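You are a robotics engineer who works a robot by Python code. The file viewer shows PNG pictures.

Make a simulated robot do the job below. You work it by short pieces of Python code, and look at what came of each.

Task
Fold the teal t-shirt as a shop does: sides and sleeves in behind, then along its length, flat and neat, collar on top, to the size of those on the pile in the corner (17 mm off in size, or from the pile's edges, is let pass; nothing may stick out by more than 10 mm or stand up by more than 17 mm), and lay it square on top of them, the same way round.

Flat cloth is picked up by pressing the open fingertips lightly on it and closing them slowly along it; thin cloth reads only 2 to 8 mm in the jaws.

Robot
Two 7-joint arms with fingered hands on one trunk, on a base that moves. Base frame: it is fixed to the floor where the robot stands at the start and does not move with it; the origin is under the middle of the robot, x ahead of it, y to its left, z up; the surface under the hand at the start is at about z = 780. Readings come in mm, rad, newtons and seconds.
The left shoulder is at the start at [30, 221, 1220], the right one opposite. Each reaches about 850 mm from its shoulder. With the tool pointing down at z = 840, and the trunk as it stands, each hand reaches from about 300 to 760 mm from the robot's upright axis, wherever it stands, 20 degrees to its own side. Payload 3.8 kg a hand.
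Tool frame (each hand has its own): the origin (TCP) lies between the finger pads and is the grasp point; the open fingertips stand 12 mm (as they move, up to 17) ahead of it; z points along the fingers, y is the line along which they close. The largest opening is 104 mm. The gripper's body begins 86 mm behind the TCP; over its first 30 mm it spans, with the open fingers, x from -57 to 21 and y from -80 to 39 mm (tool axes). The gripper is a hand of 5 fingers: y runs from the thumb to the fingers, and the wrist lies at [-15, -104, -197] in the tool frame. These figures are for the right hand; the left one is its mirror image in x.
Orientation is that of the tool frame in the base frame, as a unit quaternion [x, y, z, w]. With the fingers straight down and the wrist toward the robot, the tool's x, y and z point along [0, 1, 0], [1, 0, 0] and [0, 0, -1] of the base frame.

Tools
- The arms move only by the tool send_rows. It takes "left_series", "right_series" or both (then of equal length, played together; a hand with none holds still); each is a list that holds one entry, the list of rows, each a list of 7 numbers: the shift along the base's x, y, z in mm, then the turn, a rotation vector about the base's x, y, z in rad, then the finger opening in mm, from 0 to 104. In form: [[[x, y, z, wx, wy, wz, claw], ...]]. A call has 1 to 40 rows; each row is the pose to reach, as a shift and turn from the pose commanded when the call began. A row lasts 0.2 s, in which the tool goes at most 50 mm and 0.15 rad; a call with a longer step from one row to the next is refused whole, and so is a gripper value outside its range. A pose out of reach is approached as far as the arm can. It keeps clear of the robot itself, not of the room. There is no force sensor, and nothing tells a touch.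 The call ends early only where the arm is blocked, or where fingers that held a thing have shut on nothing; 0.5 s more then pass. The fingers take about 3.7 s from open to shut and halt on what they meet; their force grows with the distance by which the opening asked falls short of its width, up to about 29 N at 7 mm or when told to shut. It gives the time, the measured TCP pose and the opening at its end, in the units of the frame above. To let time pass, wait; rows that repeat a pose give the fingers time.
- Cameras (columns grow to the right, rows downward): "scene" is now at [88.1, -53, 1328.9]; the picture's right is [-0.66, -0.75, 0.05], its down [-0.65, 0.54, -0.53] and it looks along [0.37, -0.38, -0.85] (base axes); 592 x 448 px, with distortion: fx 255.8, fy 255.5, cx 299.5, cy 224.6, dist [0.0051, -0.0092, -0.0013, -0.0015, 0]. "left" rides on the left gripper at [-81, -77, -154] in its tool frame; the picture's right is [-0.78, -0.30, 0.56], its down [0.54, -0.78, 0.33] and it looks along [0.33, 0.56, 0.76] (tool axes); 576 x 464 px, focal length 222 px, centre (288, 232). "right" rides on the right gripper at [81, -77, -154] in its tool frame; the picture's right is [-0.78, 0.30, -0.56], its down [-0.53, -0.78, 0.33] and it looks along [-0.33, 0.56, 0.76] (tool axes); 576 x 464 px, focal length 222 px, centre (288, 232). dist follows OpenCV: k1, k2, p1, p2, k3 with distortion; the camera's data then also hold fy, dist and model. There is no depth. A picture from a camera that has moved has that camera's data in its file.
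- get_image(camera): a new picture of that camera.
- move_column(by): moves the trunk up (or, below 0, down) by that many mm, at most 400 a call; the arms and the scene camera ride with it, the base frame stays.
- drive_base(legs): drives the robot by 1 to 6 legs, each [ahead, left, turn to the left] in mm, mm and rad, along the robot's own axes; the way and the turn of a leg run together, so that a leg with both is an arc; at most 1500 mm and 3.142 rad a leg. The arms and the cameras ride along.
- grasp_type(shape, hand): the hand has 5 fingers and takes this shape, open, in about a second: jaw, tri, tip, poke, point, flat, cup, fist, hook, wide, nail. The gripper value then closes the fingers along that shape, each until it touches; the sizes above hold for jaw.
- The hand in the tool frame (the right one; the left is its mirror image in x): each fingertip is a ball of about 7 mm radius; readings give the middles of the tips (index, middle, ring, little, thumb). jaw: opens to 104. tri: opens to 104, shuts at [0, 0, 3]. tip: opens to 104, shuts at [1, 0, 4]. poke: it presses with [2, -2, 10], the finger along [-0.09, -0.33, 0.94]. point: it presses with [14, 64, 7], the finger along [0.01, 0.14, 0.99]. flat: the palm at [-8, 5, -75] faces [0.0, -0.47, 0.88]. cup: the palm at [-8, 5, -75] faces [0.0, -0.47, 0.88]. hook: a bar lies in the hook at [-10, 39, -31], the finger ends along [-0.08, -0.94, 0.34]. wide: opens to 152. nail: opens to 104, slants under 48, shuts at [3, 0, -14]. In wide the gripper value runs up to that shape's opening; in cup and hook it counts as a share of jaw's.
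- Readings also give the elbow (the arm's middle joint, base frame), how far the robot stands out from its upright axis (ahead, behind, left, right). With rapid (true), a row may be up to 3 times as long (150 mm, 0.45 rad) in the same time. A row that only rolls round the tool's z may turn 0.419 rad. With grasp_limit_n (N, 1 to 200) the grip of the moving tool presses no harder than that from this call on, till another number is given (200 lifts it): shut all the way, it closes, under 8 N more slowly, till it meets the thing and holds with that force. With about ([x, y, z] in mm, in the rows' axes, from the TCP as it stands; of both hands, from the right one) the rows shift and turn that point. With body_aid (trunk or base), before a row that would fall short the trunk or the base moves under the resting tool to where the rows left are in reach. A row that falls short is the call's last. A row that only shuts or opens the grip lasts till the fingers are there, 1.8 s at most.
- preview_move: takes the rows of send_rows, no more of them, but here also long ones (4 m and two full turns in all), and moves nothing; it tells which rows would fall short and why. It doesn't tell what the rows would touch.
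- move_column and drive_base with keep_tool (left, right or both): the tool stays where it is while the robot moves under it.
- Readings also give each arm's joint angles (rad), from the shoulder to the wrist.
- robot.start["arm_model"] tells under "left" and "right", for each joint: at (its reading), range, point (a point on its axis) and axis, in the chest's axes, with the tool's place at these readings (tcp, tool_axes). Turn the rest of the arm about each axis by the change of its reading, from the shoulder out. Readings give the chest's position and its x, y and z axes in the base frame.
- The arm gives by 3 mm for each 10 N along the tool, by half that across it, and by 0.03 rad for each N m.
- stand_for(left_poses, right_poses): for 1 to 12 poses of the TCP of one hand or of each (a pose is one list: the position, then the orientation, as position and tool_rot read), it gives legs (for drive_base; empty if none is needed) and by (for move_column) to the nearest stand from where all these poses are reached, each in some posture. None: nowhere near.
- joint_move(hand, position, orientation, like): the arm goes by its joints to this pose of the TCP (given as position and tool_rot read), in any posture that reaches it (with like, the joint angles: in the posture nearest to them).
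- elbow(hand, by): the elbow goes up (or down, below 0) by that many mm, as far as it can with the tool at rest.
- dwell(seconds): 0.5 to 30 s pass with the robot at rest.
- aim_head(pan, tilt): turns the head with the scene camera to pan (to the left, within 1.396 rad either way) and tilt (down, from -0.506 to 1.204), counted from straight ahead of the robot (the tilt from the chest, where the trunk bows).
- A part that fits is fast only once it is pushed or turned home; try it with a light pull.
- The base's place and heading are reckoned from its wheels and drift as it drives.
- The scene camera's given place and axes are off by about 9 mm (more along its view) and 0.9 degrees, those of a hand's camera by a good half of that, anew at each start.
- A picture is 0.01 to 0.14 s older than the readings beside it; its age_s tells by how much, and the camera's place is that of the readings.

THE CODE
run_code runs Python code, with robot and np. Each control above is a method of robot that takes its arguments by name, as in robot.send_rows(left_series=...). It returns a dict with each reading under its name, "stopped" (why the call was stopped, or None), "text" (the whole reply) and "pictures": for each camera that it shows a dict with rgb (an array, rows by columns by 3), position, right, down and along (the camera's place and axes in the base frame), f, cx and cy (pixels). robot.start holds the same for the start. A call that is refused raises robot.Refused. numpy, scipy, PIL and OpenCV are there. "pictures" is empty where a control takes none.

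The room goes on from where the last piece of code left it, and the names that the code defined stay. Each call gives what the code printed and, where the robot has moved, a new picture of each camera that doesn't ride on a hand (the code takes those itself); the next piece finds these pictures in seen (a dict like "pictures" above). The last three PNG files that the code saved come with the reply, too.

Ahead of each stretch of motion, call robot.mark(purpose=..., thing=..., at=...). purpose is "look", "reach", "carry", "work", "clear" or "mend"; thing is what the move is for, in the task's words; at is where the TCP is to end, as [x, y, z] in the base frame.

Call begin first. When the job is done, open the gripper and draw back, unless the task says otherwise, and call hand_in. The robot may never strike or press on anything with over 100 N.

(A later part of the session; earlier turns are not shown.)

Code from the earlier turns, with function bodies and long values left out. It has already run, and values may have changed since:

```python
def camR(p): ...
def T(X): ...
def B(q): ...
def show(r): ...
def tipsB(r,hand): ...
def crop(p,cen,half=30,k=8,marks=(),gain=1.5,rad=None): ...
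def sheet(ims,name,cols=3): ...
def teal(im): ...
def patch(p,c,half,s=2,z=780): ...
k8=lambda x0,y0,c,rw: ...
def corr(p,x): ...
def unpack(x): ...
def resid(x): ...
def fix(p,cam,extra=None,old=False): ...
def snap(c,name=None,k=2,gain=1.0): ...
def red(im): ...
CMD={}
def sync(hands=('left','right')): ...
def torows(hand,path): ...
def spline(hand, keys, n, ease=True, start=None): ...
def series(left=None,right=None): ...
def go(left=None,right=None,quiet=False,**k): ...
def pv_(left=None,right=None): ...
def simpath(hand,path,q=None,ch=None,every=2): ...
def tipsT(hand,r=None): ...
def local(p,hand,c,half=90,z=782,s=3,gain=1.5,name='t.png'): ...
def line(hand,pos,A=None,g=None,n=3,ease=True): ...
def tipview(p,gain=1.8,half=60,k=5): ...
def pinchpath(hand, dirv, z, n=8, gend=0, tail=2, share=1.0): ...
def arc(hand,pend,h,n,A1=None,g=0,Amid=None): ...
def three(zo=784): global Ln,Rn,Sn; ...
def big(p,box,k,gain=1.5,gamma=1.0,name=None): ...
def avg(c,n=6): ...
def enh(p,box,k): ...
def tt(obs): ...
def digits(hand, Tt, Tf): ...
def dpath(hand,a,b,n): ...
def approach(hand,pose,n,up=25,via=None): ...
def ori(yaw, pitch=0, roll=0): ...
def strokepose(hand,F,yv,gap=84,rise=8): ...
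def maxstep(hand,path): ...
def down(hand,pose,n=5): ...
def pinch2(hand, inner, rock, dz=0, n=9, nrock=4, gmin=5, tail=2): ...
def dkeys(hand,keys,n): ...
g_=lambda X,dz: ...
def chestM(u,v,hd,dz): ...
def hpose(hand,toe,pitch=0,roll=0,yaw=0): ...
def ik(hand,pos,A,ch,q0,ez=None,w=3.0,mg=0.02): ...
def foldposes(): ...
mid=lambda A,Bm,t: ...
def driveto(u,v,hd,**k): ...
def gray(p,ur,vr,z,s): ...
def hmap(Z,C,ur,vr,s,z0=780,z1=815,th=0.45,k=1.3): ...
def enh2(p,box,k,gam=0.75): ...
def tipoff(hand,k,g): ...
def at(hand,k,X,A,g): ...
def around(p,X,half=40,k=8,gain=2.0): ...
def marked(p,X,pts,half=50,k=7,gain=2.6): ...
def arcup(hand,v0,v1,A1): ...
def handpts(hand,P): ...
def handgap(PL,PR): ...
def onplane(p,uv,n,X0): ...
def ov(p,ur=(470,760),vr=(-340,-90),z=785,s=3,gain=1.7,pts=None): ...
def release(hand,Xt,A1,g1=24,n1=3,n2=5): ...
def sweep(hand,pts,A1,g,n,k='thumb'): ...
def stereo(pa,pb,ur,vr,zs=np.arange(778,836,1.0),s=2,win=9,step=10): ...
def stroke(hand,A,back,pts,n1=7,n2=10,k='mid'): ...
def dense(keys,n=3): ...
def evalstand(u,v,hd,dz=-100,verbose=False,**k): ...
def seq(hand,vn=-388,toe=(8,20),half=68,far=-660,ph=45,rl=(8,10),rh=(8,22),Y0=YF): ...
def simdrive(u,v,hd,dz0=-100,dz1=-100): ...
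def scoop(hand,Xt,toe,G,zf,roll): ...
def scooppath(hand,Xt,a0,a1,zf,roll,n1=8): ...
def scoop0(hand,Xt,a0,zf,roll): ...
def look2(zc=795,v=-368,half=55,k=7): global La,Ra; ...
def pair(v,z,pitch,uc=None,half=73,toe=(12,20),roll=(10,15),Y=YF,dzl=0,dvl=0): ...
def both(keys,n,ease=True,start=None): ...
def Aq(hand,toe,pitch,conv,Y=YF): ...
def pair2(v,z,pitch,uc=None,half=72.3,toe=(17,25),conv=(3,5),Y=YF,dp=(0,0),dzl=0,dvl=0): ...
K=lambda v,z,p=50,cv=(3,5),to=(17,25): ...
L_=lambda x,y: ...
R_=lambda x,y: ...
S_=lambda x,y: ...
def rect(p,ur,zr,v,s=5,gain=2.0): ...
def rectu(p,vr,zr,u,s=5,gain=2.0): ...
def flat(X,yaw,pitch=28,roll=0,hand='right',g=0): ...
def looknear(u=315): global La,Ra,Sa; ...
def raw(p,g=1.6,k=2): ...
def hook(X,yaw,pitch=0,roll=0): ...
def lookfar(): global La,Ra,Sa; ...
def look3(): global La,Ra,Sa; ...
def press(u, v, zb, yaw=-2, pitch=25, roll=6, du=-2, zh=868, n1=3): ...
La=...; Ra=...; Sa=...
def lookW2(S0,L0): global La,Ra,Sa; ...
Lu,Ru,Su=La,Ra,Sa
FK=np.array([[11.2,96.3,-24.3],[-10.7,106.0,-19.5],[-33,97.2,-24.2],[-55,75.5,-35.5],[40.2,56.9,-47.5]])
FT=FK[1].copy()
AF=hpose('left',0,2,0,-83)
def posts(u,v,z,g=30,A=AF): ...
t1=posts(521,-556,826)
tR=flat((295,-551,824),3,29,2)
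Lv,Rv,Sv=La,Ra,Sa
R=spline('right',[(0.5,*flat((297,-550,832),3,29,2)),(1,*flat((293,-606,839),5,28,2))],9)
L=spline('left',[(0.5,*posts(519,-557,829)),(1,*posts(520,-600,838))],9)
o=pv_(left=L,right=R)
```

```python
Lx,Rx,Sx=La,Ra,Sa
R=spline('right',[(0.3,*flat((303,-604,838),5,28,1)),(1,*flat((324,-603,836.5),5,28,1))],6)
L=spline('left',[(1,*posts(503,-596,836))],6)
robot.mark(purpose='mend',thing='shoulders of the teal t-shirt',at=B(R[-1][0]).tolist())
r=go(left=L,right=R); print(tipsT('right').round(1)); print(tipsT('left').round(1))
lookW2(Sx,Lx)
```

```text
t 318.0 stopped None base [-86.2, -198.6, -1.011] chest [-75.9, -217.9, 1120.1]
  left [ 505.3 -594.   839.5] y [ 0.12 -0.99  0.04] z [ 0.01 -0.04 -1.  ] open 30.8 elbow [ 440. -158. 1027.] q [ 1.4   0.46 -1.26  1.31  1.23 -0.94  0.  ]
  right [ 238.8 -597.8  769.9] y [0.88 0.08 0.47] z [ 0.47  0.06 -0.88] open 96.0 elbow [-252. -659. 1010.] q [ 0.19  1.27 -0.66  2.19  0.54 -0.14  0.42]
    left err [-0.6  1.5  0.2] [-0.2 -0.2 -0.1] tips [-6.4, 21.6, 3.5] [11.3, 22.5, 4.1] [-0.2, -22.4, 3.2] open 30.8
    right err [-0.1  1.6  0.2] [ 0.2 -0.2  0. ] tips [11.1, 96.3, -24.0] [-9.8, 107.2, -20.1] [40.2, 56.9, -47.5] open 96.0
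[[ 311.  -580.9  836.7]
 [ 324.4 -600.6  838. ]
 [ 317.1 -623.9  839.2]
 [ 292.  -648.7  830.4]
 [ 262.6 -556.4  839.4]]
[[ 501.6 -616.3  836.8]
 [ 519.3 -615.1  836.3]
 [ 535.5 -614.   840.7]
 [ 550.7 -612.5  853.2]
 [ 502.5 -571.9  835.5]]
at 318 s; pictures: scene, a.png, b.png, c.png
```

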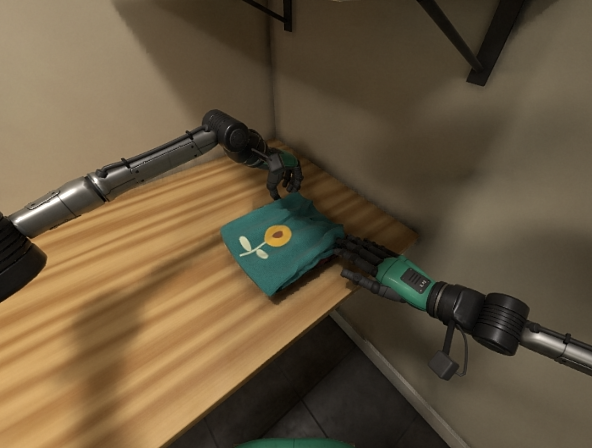

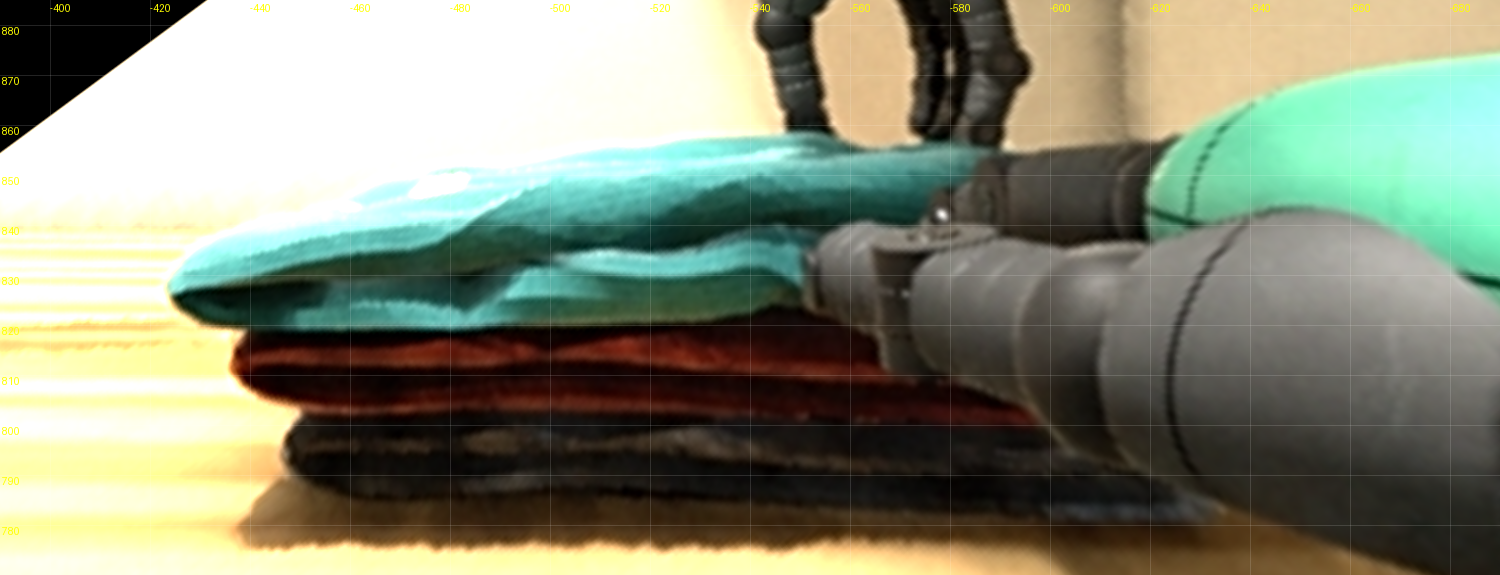

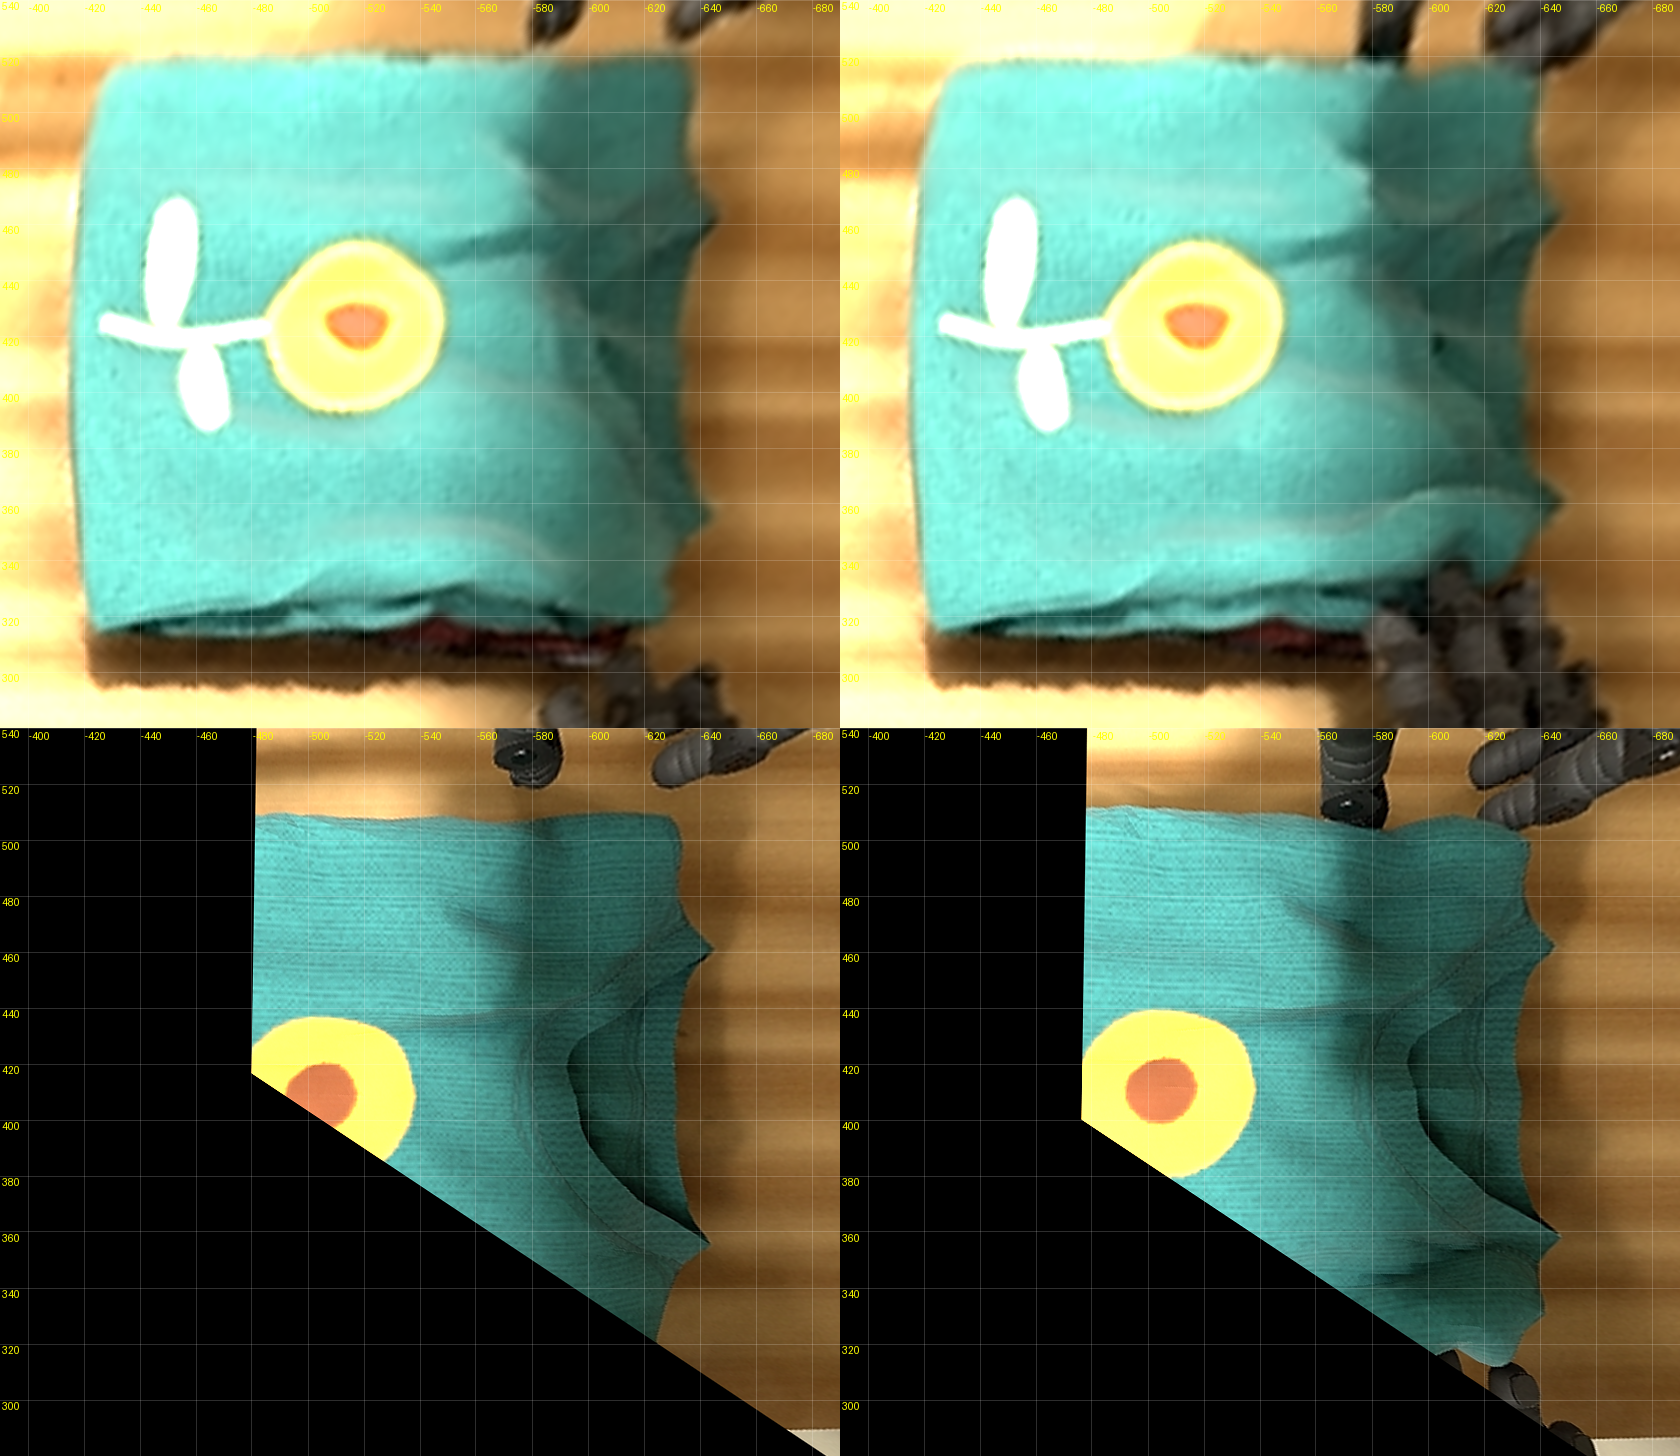

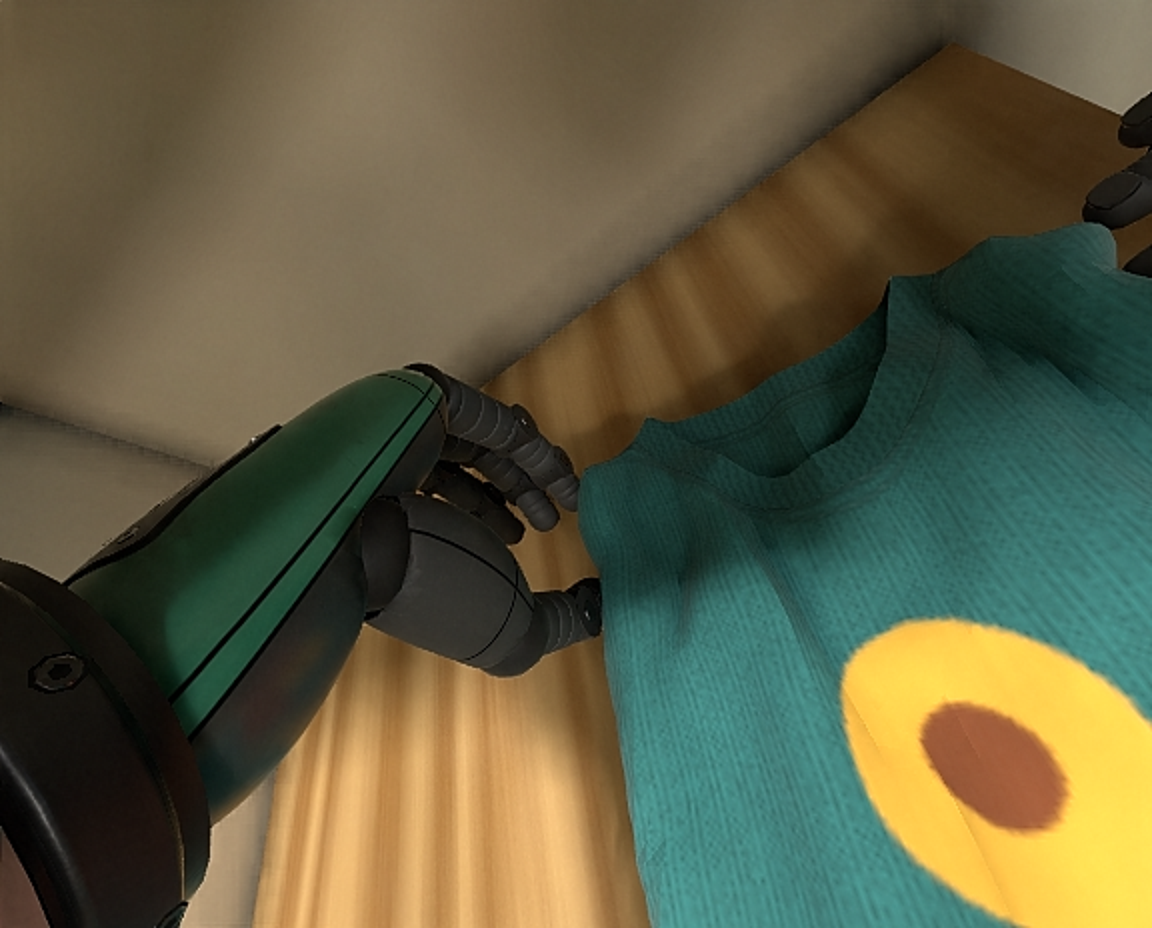

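```python
R=spline('right',[(0.5,*flat((296,-605,837),5,28,1)),(1,*flat((280,-590,845),3,28,2))],8); R+=[R[-1]]*3
tL=(np.array([535,-505,898.]),hpose('left',0,12,4,-108),0)
L=spline('left',[(0.25,*posts(520,-596,840)),(0.55,*posts(528,-580,880,22,hpose('left',0,5,1,-90))),(1,*tL)],11)
print(maxstep('right',R),maxstep('left',L)); o=pv_(left=L,right=R)
robot.mark(purpose='clear',thing='teal t-shirt',at=B(tL[0]).tolist())
r=go(left=L,right=R)
lookW2(Su,Lu); print(T(np.array(Ra['position'])),T(np.array(La['position'])))
```

```text
(np.float64(7.9), 0.01) (np.float64(20.2), 0.086)
every row is in reach
left fingertips at the last pose, as now bent (base frame): [[311.0, -670.0, 900.0], [324.0, -681.0, 899.0], [337.0, -692.0, 902.0], [351.0, -700.0, 913.0], [342.0, -640.0, 891.0]]
right fingertips at the last pose, as now bent (base frame): [[57.0, -625.0, 846.0], [61.0, -649.0, 846.0], [46.0, -668.0, 847.0], [15.0, -681.0, 839.0], [21.0, -585.0, 848.0]]
t 320.7 stopped None base [-86.2, -198.6, -1.011] chest [-75.8, -217.9, 1120.1]
  left [ 534.2 -503.8  899.2] y [-0.3  -0.93  0.21] z [-0.12 -0.18 -0.98] open 0.0 elbow [ 449.  -90. 1021.] q [ 1.29  0.68 -0.97  1.32  1.78 -1.16 -0.79]
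  right [ 195.1 -582.4  778.6] y [0.88 0.05 0.47] z [ 0.46  0.06 -0.88] open 96.0 elbow [-292. -635. 1027.] q [-0.42  1.29 -0.12  2.33  0.4  -0.13  0.51]
    left err [-0.8  1.2  1.2] [-0.  -0.3  0.2] tips [-5.5, 5.0, 4.6] [10.7, 4.4, 4.2] [0.2, -5.4, 3.4] open 0.0
    right err [0.2 0.7 0.2] [-0.3  0.1  0.3] tips [11.1, 96.3, -24.0] [-9.8, 107.2, -20.1] [40.2, 56.9, -47.5] open 96.0
[  50.05460609 -512.92314282  878.15967439] [ 500.0252321  -381.8075619  1034.33358301]
at 321 s; pictures: scene, a.png, b.png, c.png
```

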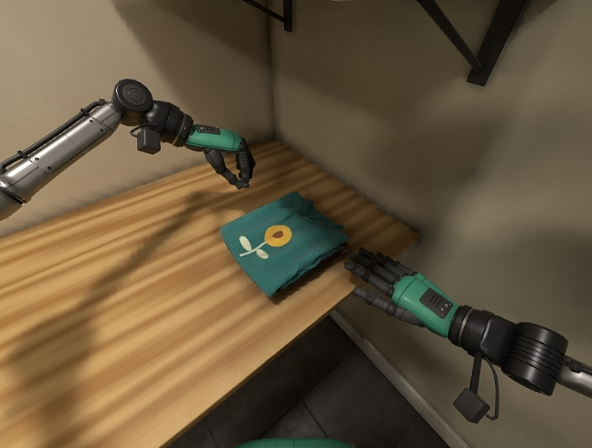

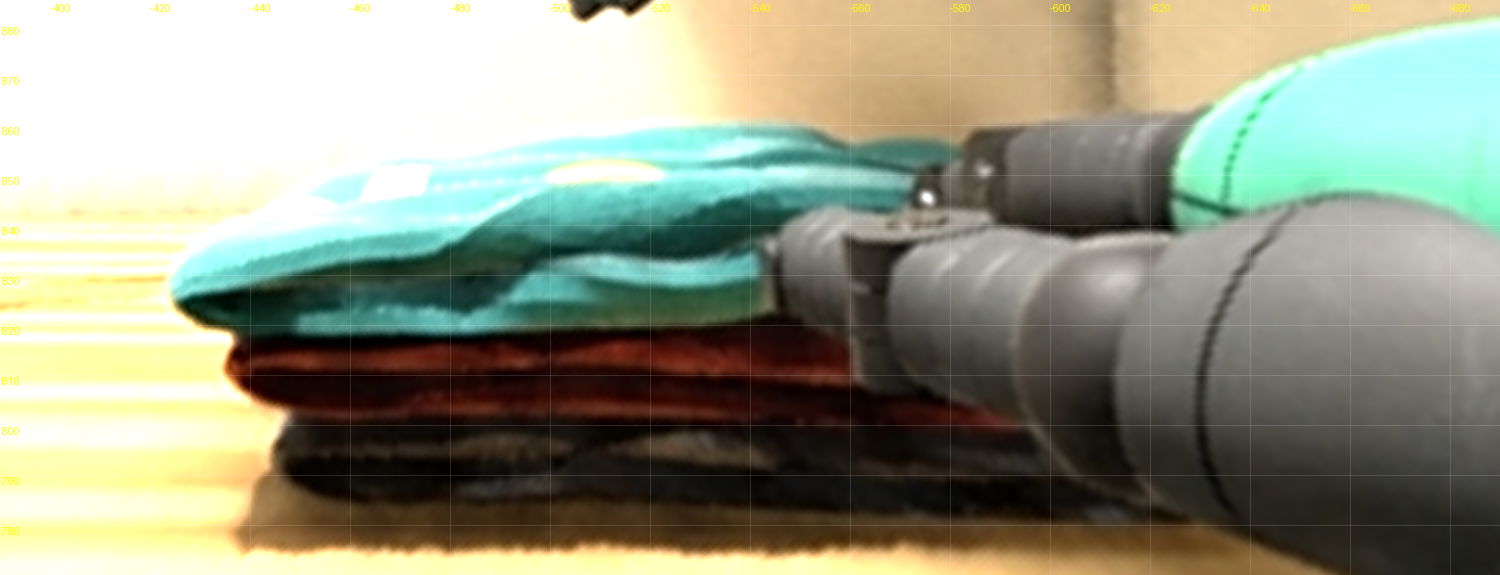

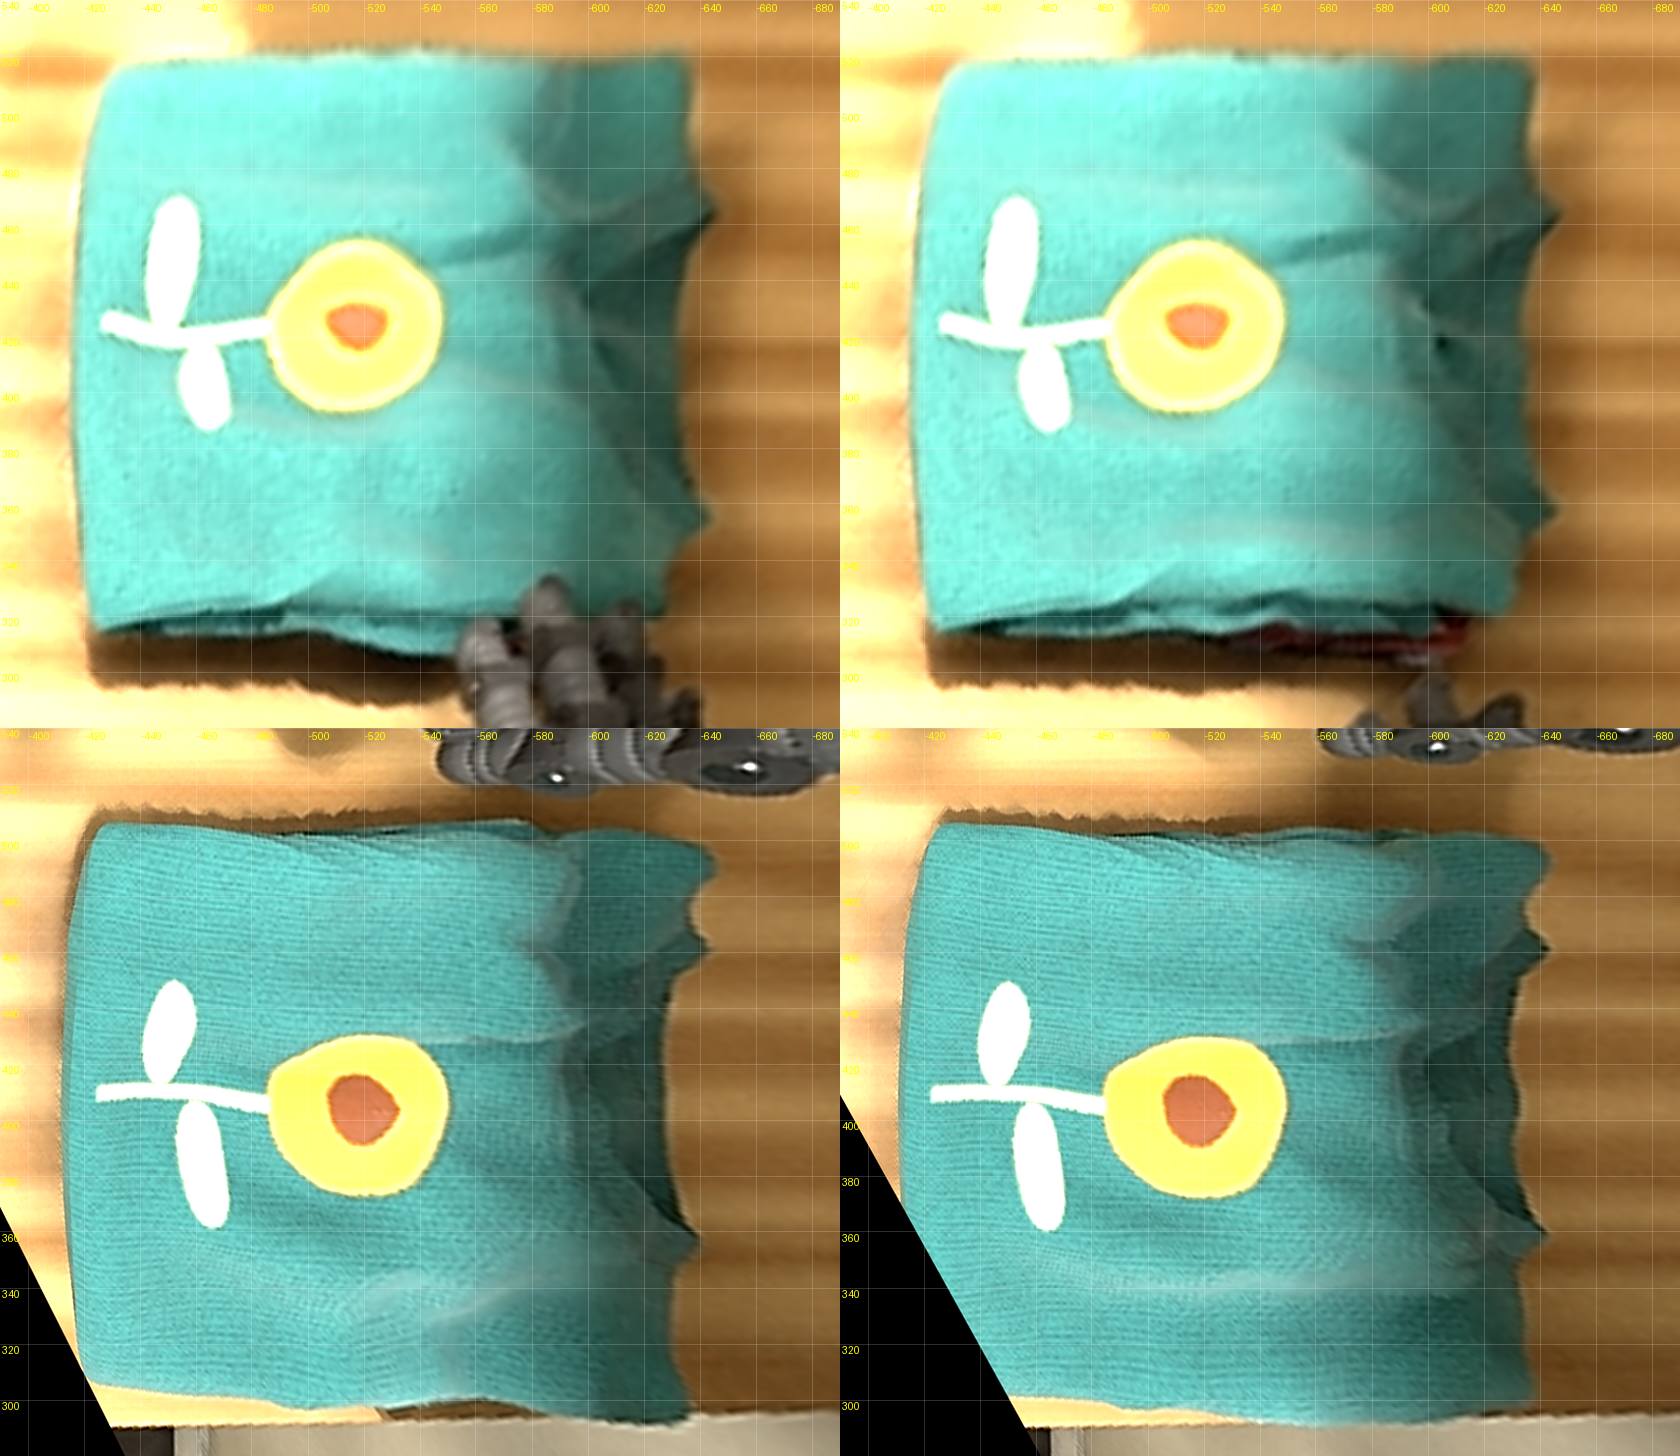

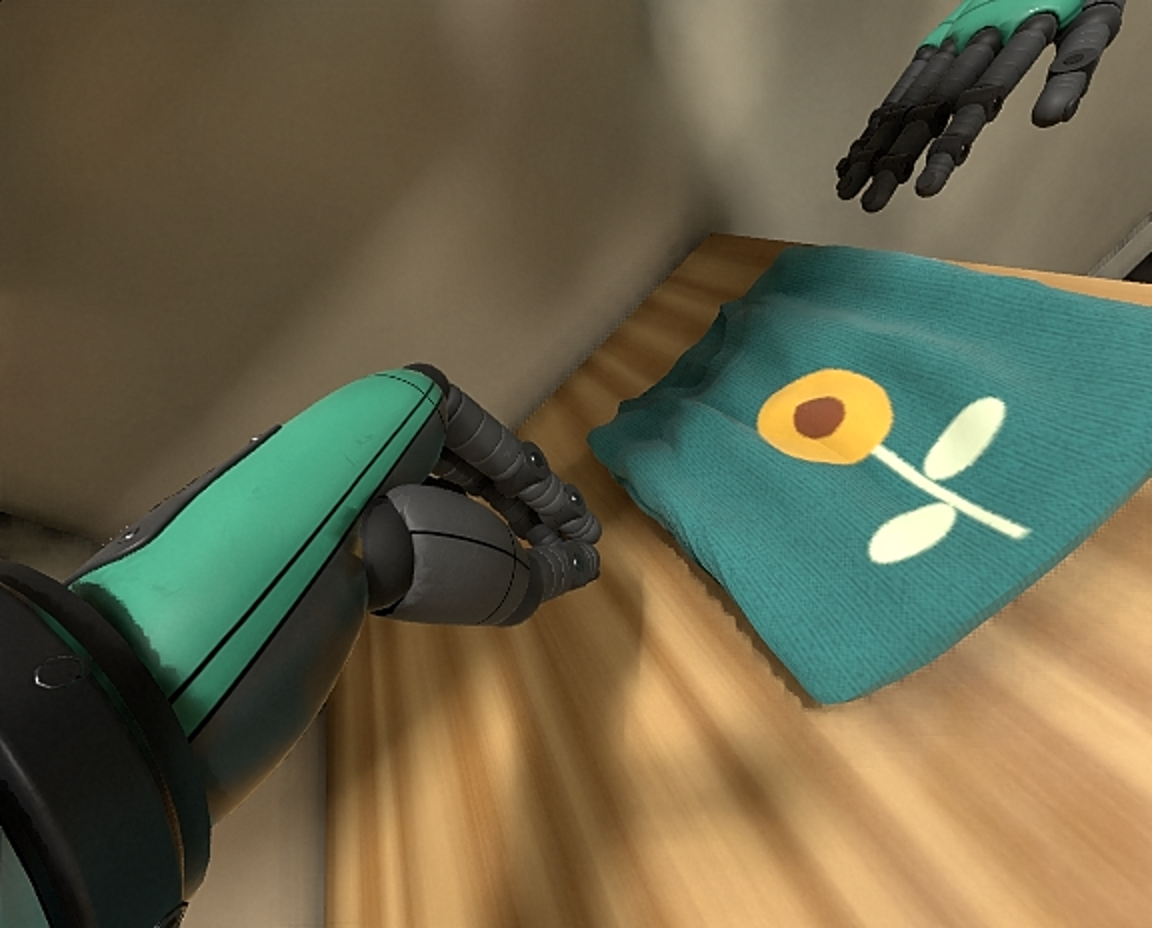

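```python
Ly,Ry,Sy=La,Ra,Sa
AN=hpose('left',0,10,4,-91)
def nose(v,z,u=412,g=80): return at('left','middle',(u,v,z),AN,g)
L=spline('left',[(0.42,*at('left','middle',(455,-410,885),hpose('left',0,11,4,-97),50)),(0.68,*nose(-388,842,415,76)),(0.8,*nose(-394,829.5)),(1,*nose(-408,828.5))],14)
print(maxstep('left',L),[(p+A@tipoff('left','middle',g)).round().tolist() for p,A,g in L]); q=simpath('left',L,every=3); o=pv_(left=L)
print(min(handgap(a,CMD['right']) for a in L))
```

```text
(np.float64(28.6), 0.04) [[532.0, -501.0, 895.0], [519.0, -482.0, 895.0], [505.0, -462.0, 894.0], [489.0, -442.0, 892.0], [472.0, -425.0, 889.0], [457.0, -411.0, 885.0], [440.0, -399.0, 875.0], [424.0, -390.0, 858.0], [415.0, -388.0, 843.0], [412.0, -391.0, 832.0], [412.0, -396.0, 829.0], [412.0, -400.0, 829.0], [412.0, -404.0, 829.0], [412.0, -408.0, 828.0]]
2 [ 1.16  0.95 -0.94  1.7   1.77 -1.04 -0.61] 0.0 elbow [ 440.   -8. 1022.] wrist [ 560. -312. 1066.] clr 143
5 [ 1.02  1.27 -0.94  2.07  1.73 -0.83 -0.42] 0.0 elbow [ 412.   75. 1052.] wrist [ 496. -243. 1056.] clr 197
8 [ 0.89  1.45 -1.02  2.29  1.5  -0.6  -0.19] 0.0 elbow [ 388.  113. 1077.] wrist [ 437. -206. 1014.] clr 253
11 [ 0.87  1.39 -1.04  2.27  1.42 -0.59 -0.14] 0.0 elbow [ 393.  104. 1063.] wrist [ 433. -216. 1000.] clr 256
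every row is in reach
left fingertips at the last pose, as now bent (base frame): [[246.0, -478.0, 822.0], [262.0, -483.0, 822.0], [279.0, -489.0, 825.0], [294.0, -494.0, 836.0], [256.0, -470.0, 822.0]]
252.10549031843567
at 321 s; pictures: scene
```

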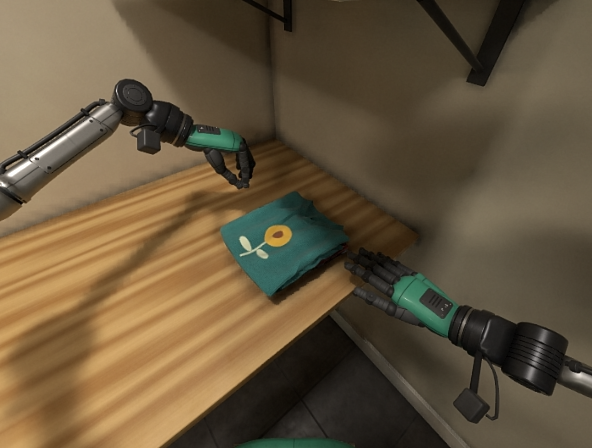

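```python
L2_=L+spline('left',[(1,*nose(-417,829))],3,start=L[-1])
robot.mark(purpose='mend',thing='fold of the teal t-shirt',at=B(L2_[-1][0]).tolist())
r=go(left=L2_); print(tipsT('left').round(1))
lookW2(Sy,Ly); print(T(np.array(La['position'])))
```

```text
t 324.6 stopped None base [-86.2, -198.6, -1.011] chest [-75.8, -217.8, 1120.0]
  left [ 401.2 -368.2  825.7] y [-0.02 -0.98  0.18] z [-0.07 -0.18 -0.98] open 78.9 elbow [ 398.   93. 1049.] q [ 0.87  1.33 -1.02  2.25  1.36 -0.63 -0.09]
  right [ 195.  -582.3  778.7] y [0.88 0.05 0.47] z [ 0.46  0.06 -0.88] open 96.0 elbow [-292. -635. 1027.] q [-0.42  1.29 -0.12  2.33  0.4  -0.13  0.51]
    left err [-0.9  1.4  0.3] [-0.3 -0.1  0.1] tips [-6.6, 47.5, 4.1] [11.2, 48.0, 3.9] [0.2, -48.4, 3.4] open 78.9
[[ 393.6 -415.4  830.6]
 [ 411.3 -416.4  829.7]
 [ 427.4 -415.1  831.6]
 [ 443.5 -411.3  843.5]
 [ 402.  -321.2  813.7]]
[ 333.29408592 -265.40893635  964.34693591]
at 325 s; pictures: scene, a.png, b.png, c.png
```

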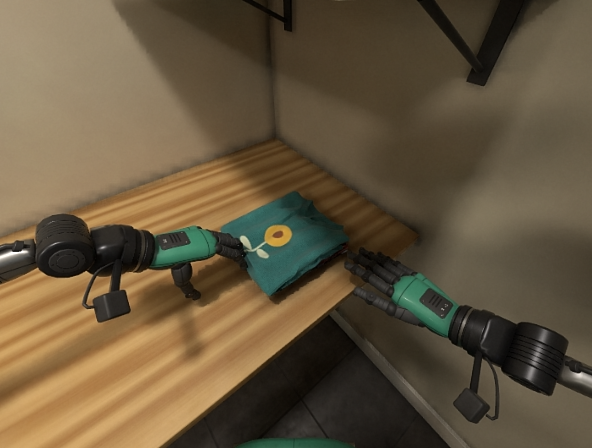

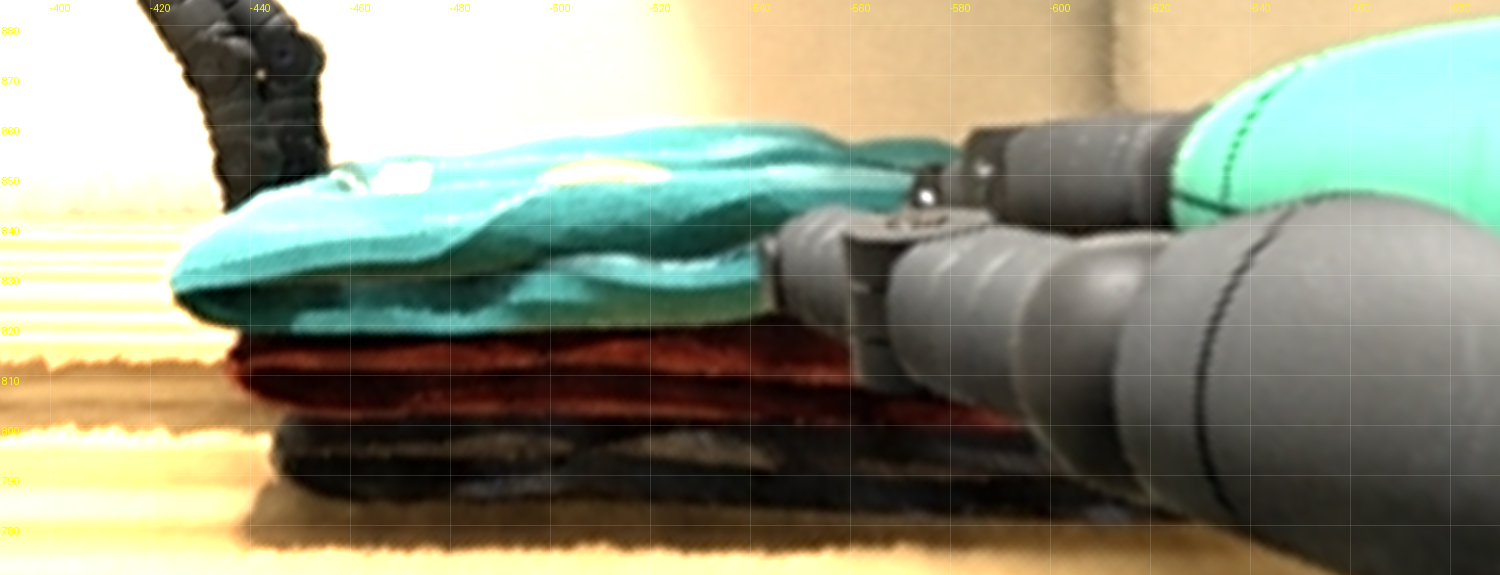

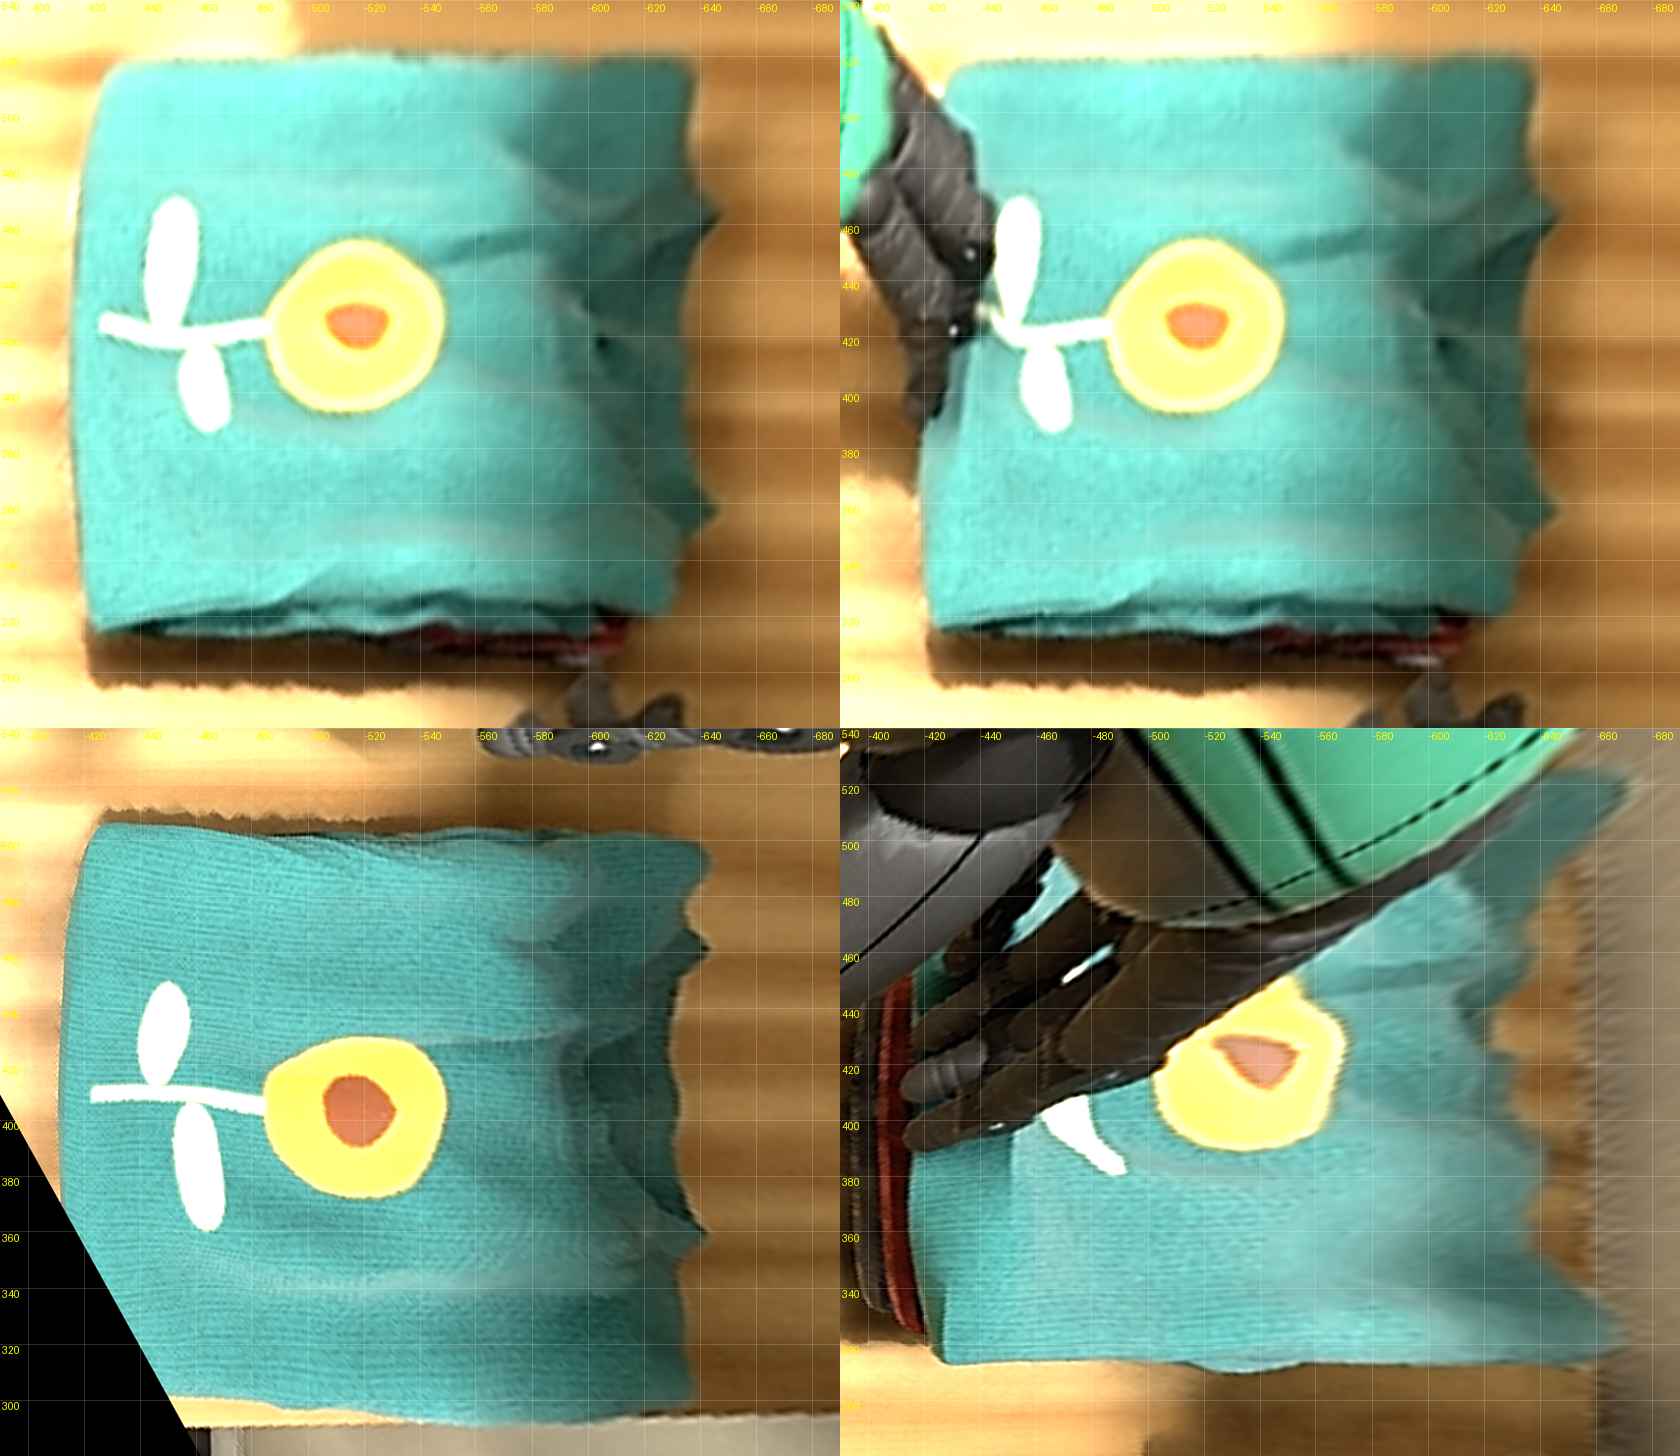

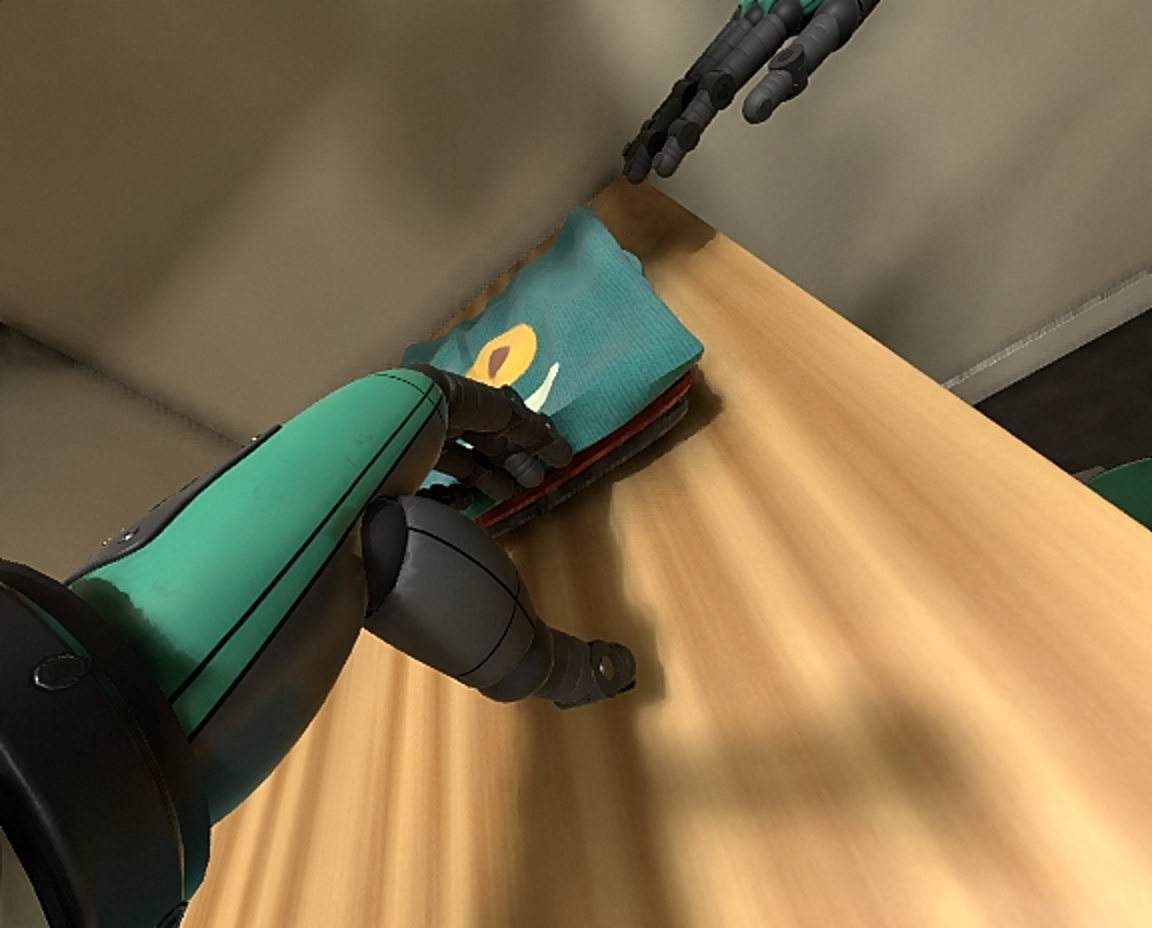

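```python
L=spline('left',[(0.45,*nose(-396,829.5)),(1,*nose(-394,829,u=358))],7)
q=simpath('left',L,every=7); o=pv_(left=L)
robot.mark(purpose='mend',thing='fold of the teal t-shirt',at=B(L[-1][0]).tolist())
r=go(left=L); print(tipsT('left').round(1))
lookW2(Sy,Ly); print(T(np.array(La['position'])))
```

```text
6 [ 0.8   1.42 -1.04  2.44  1.15 -0.58  0.12] 0.0 elbow [ 387.  112. 1066.] wrist [ 379. -210. 1000.] clr 260
every row is in reach
left fingertips at the last pose, as now bent (base frame): [[185.0, -485.0, 831.0], [201.0, -491.0, 830.0], [217.0, -497.0, 833.0], [233.0, -499.0, 844.0], [225.0, -400.0, 815.0]]
t 326.4 stopped None base [-86.2, -198.6, -1.011] chest [-75.9, -217.9, 1120.0]
  left [ 347.2 -345.3  826.3] y [-0.02 -0.98  0.18] z [-0.07 -0.18 -0.98] open 78.9 elbow [ 385.  115. 1069.] q [ 0.79  1.44 -1.03  2.45  1.14 -0.57  0.13]
  right [ 195.  -582.4  778.7] y [0.88 0.05 0.47] z [ 0.46  0.06 -0.88] open 96.0 elbow [-292. -635. 1027.] q [-0.42  1.29 -0.12  2.33  0.4  -0.13  0.51]
    left err [-0.9  1.3  0.9] [-0.3 -0.2  0.1] tips [-6.6, 47.5, 4.1] [11.2, 48.0, 3.9] [0.2, -48.4, 3.4] open 78.9
[[ 339.6 -392.5  831.2]
 [ 357.3 -393.5  830.3]
 [ 373.4 -392.2  832.3]
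 [ 389.5 -388.4  844.2]
 [ 348.  -298.3  814.3]]
[ 279.08892054 -242.46713242  964.64915546]
at 326 s; pictures: scene, a.png, b.png, c.png
```

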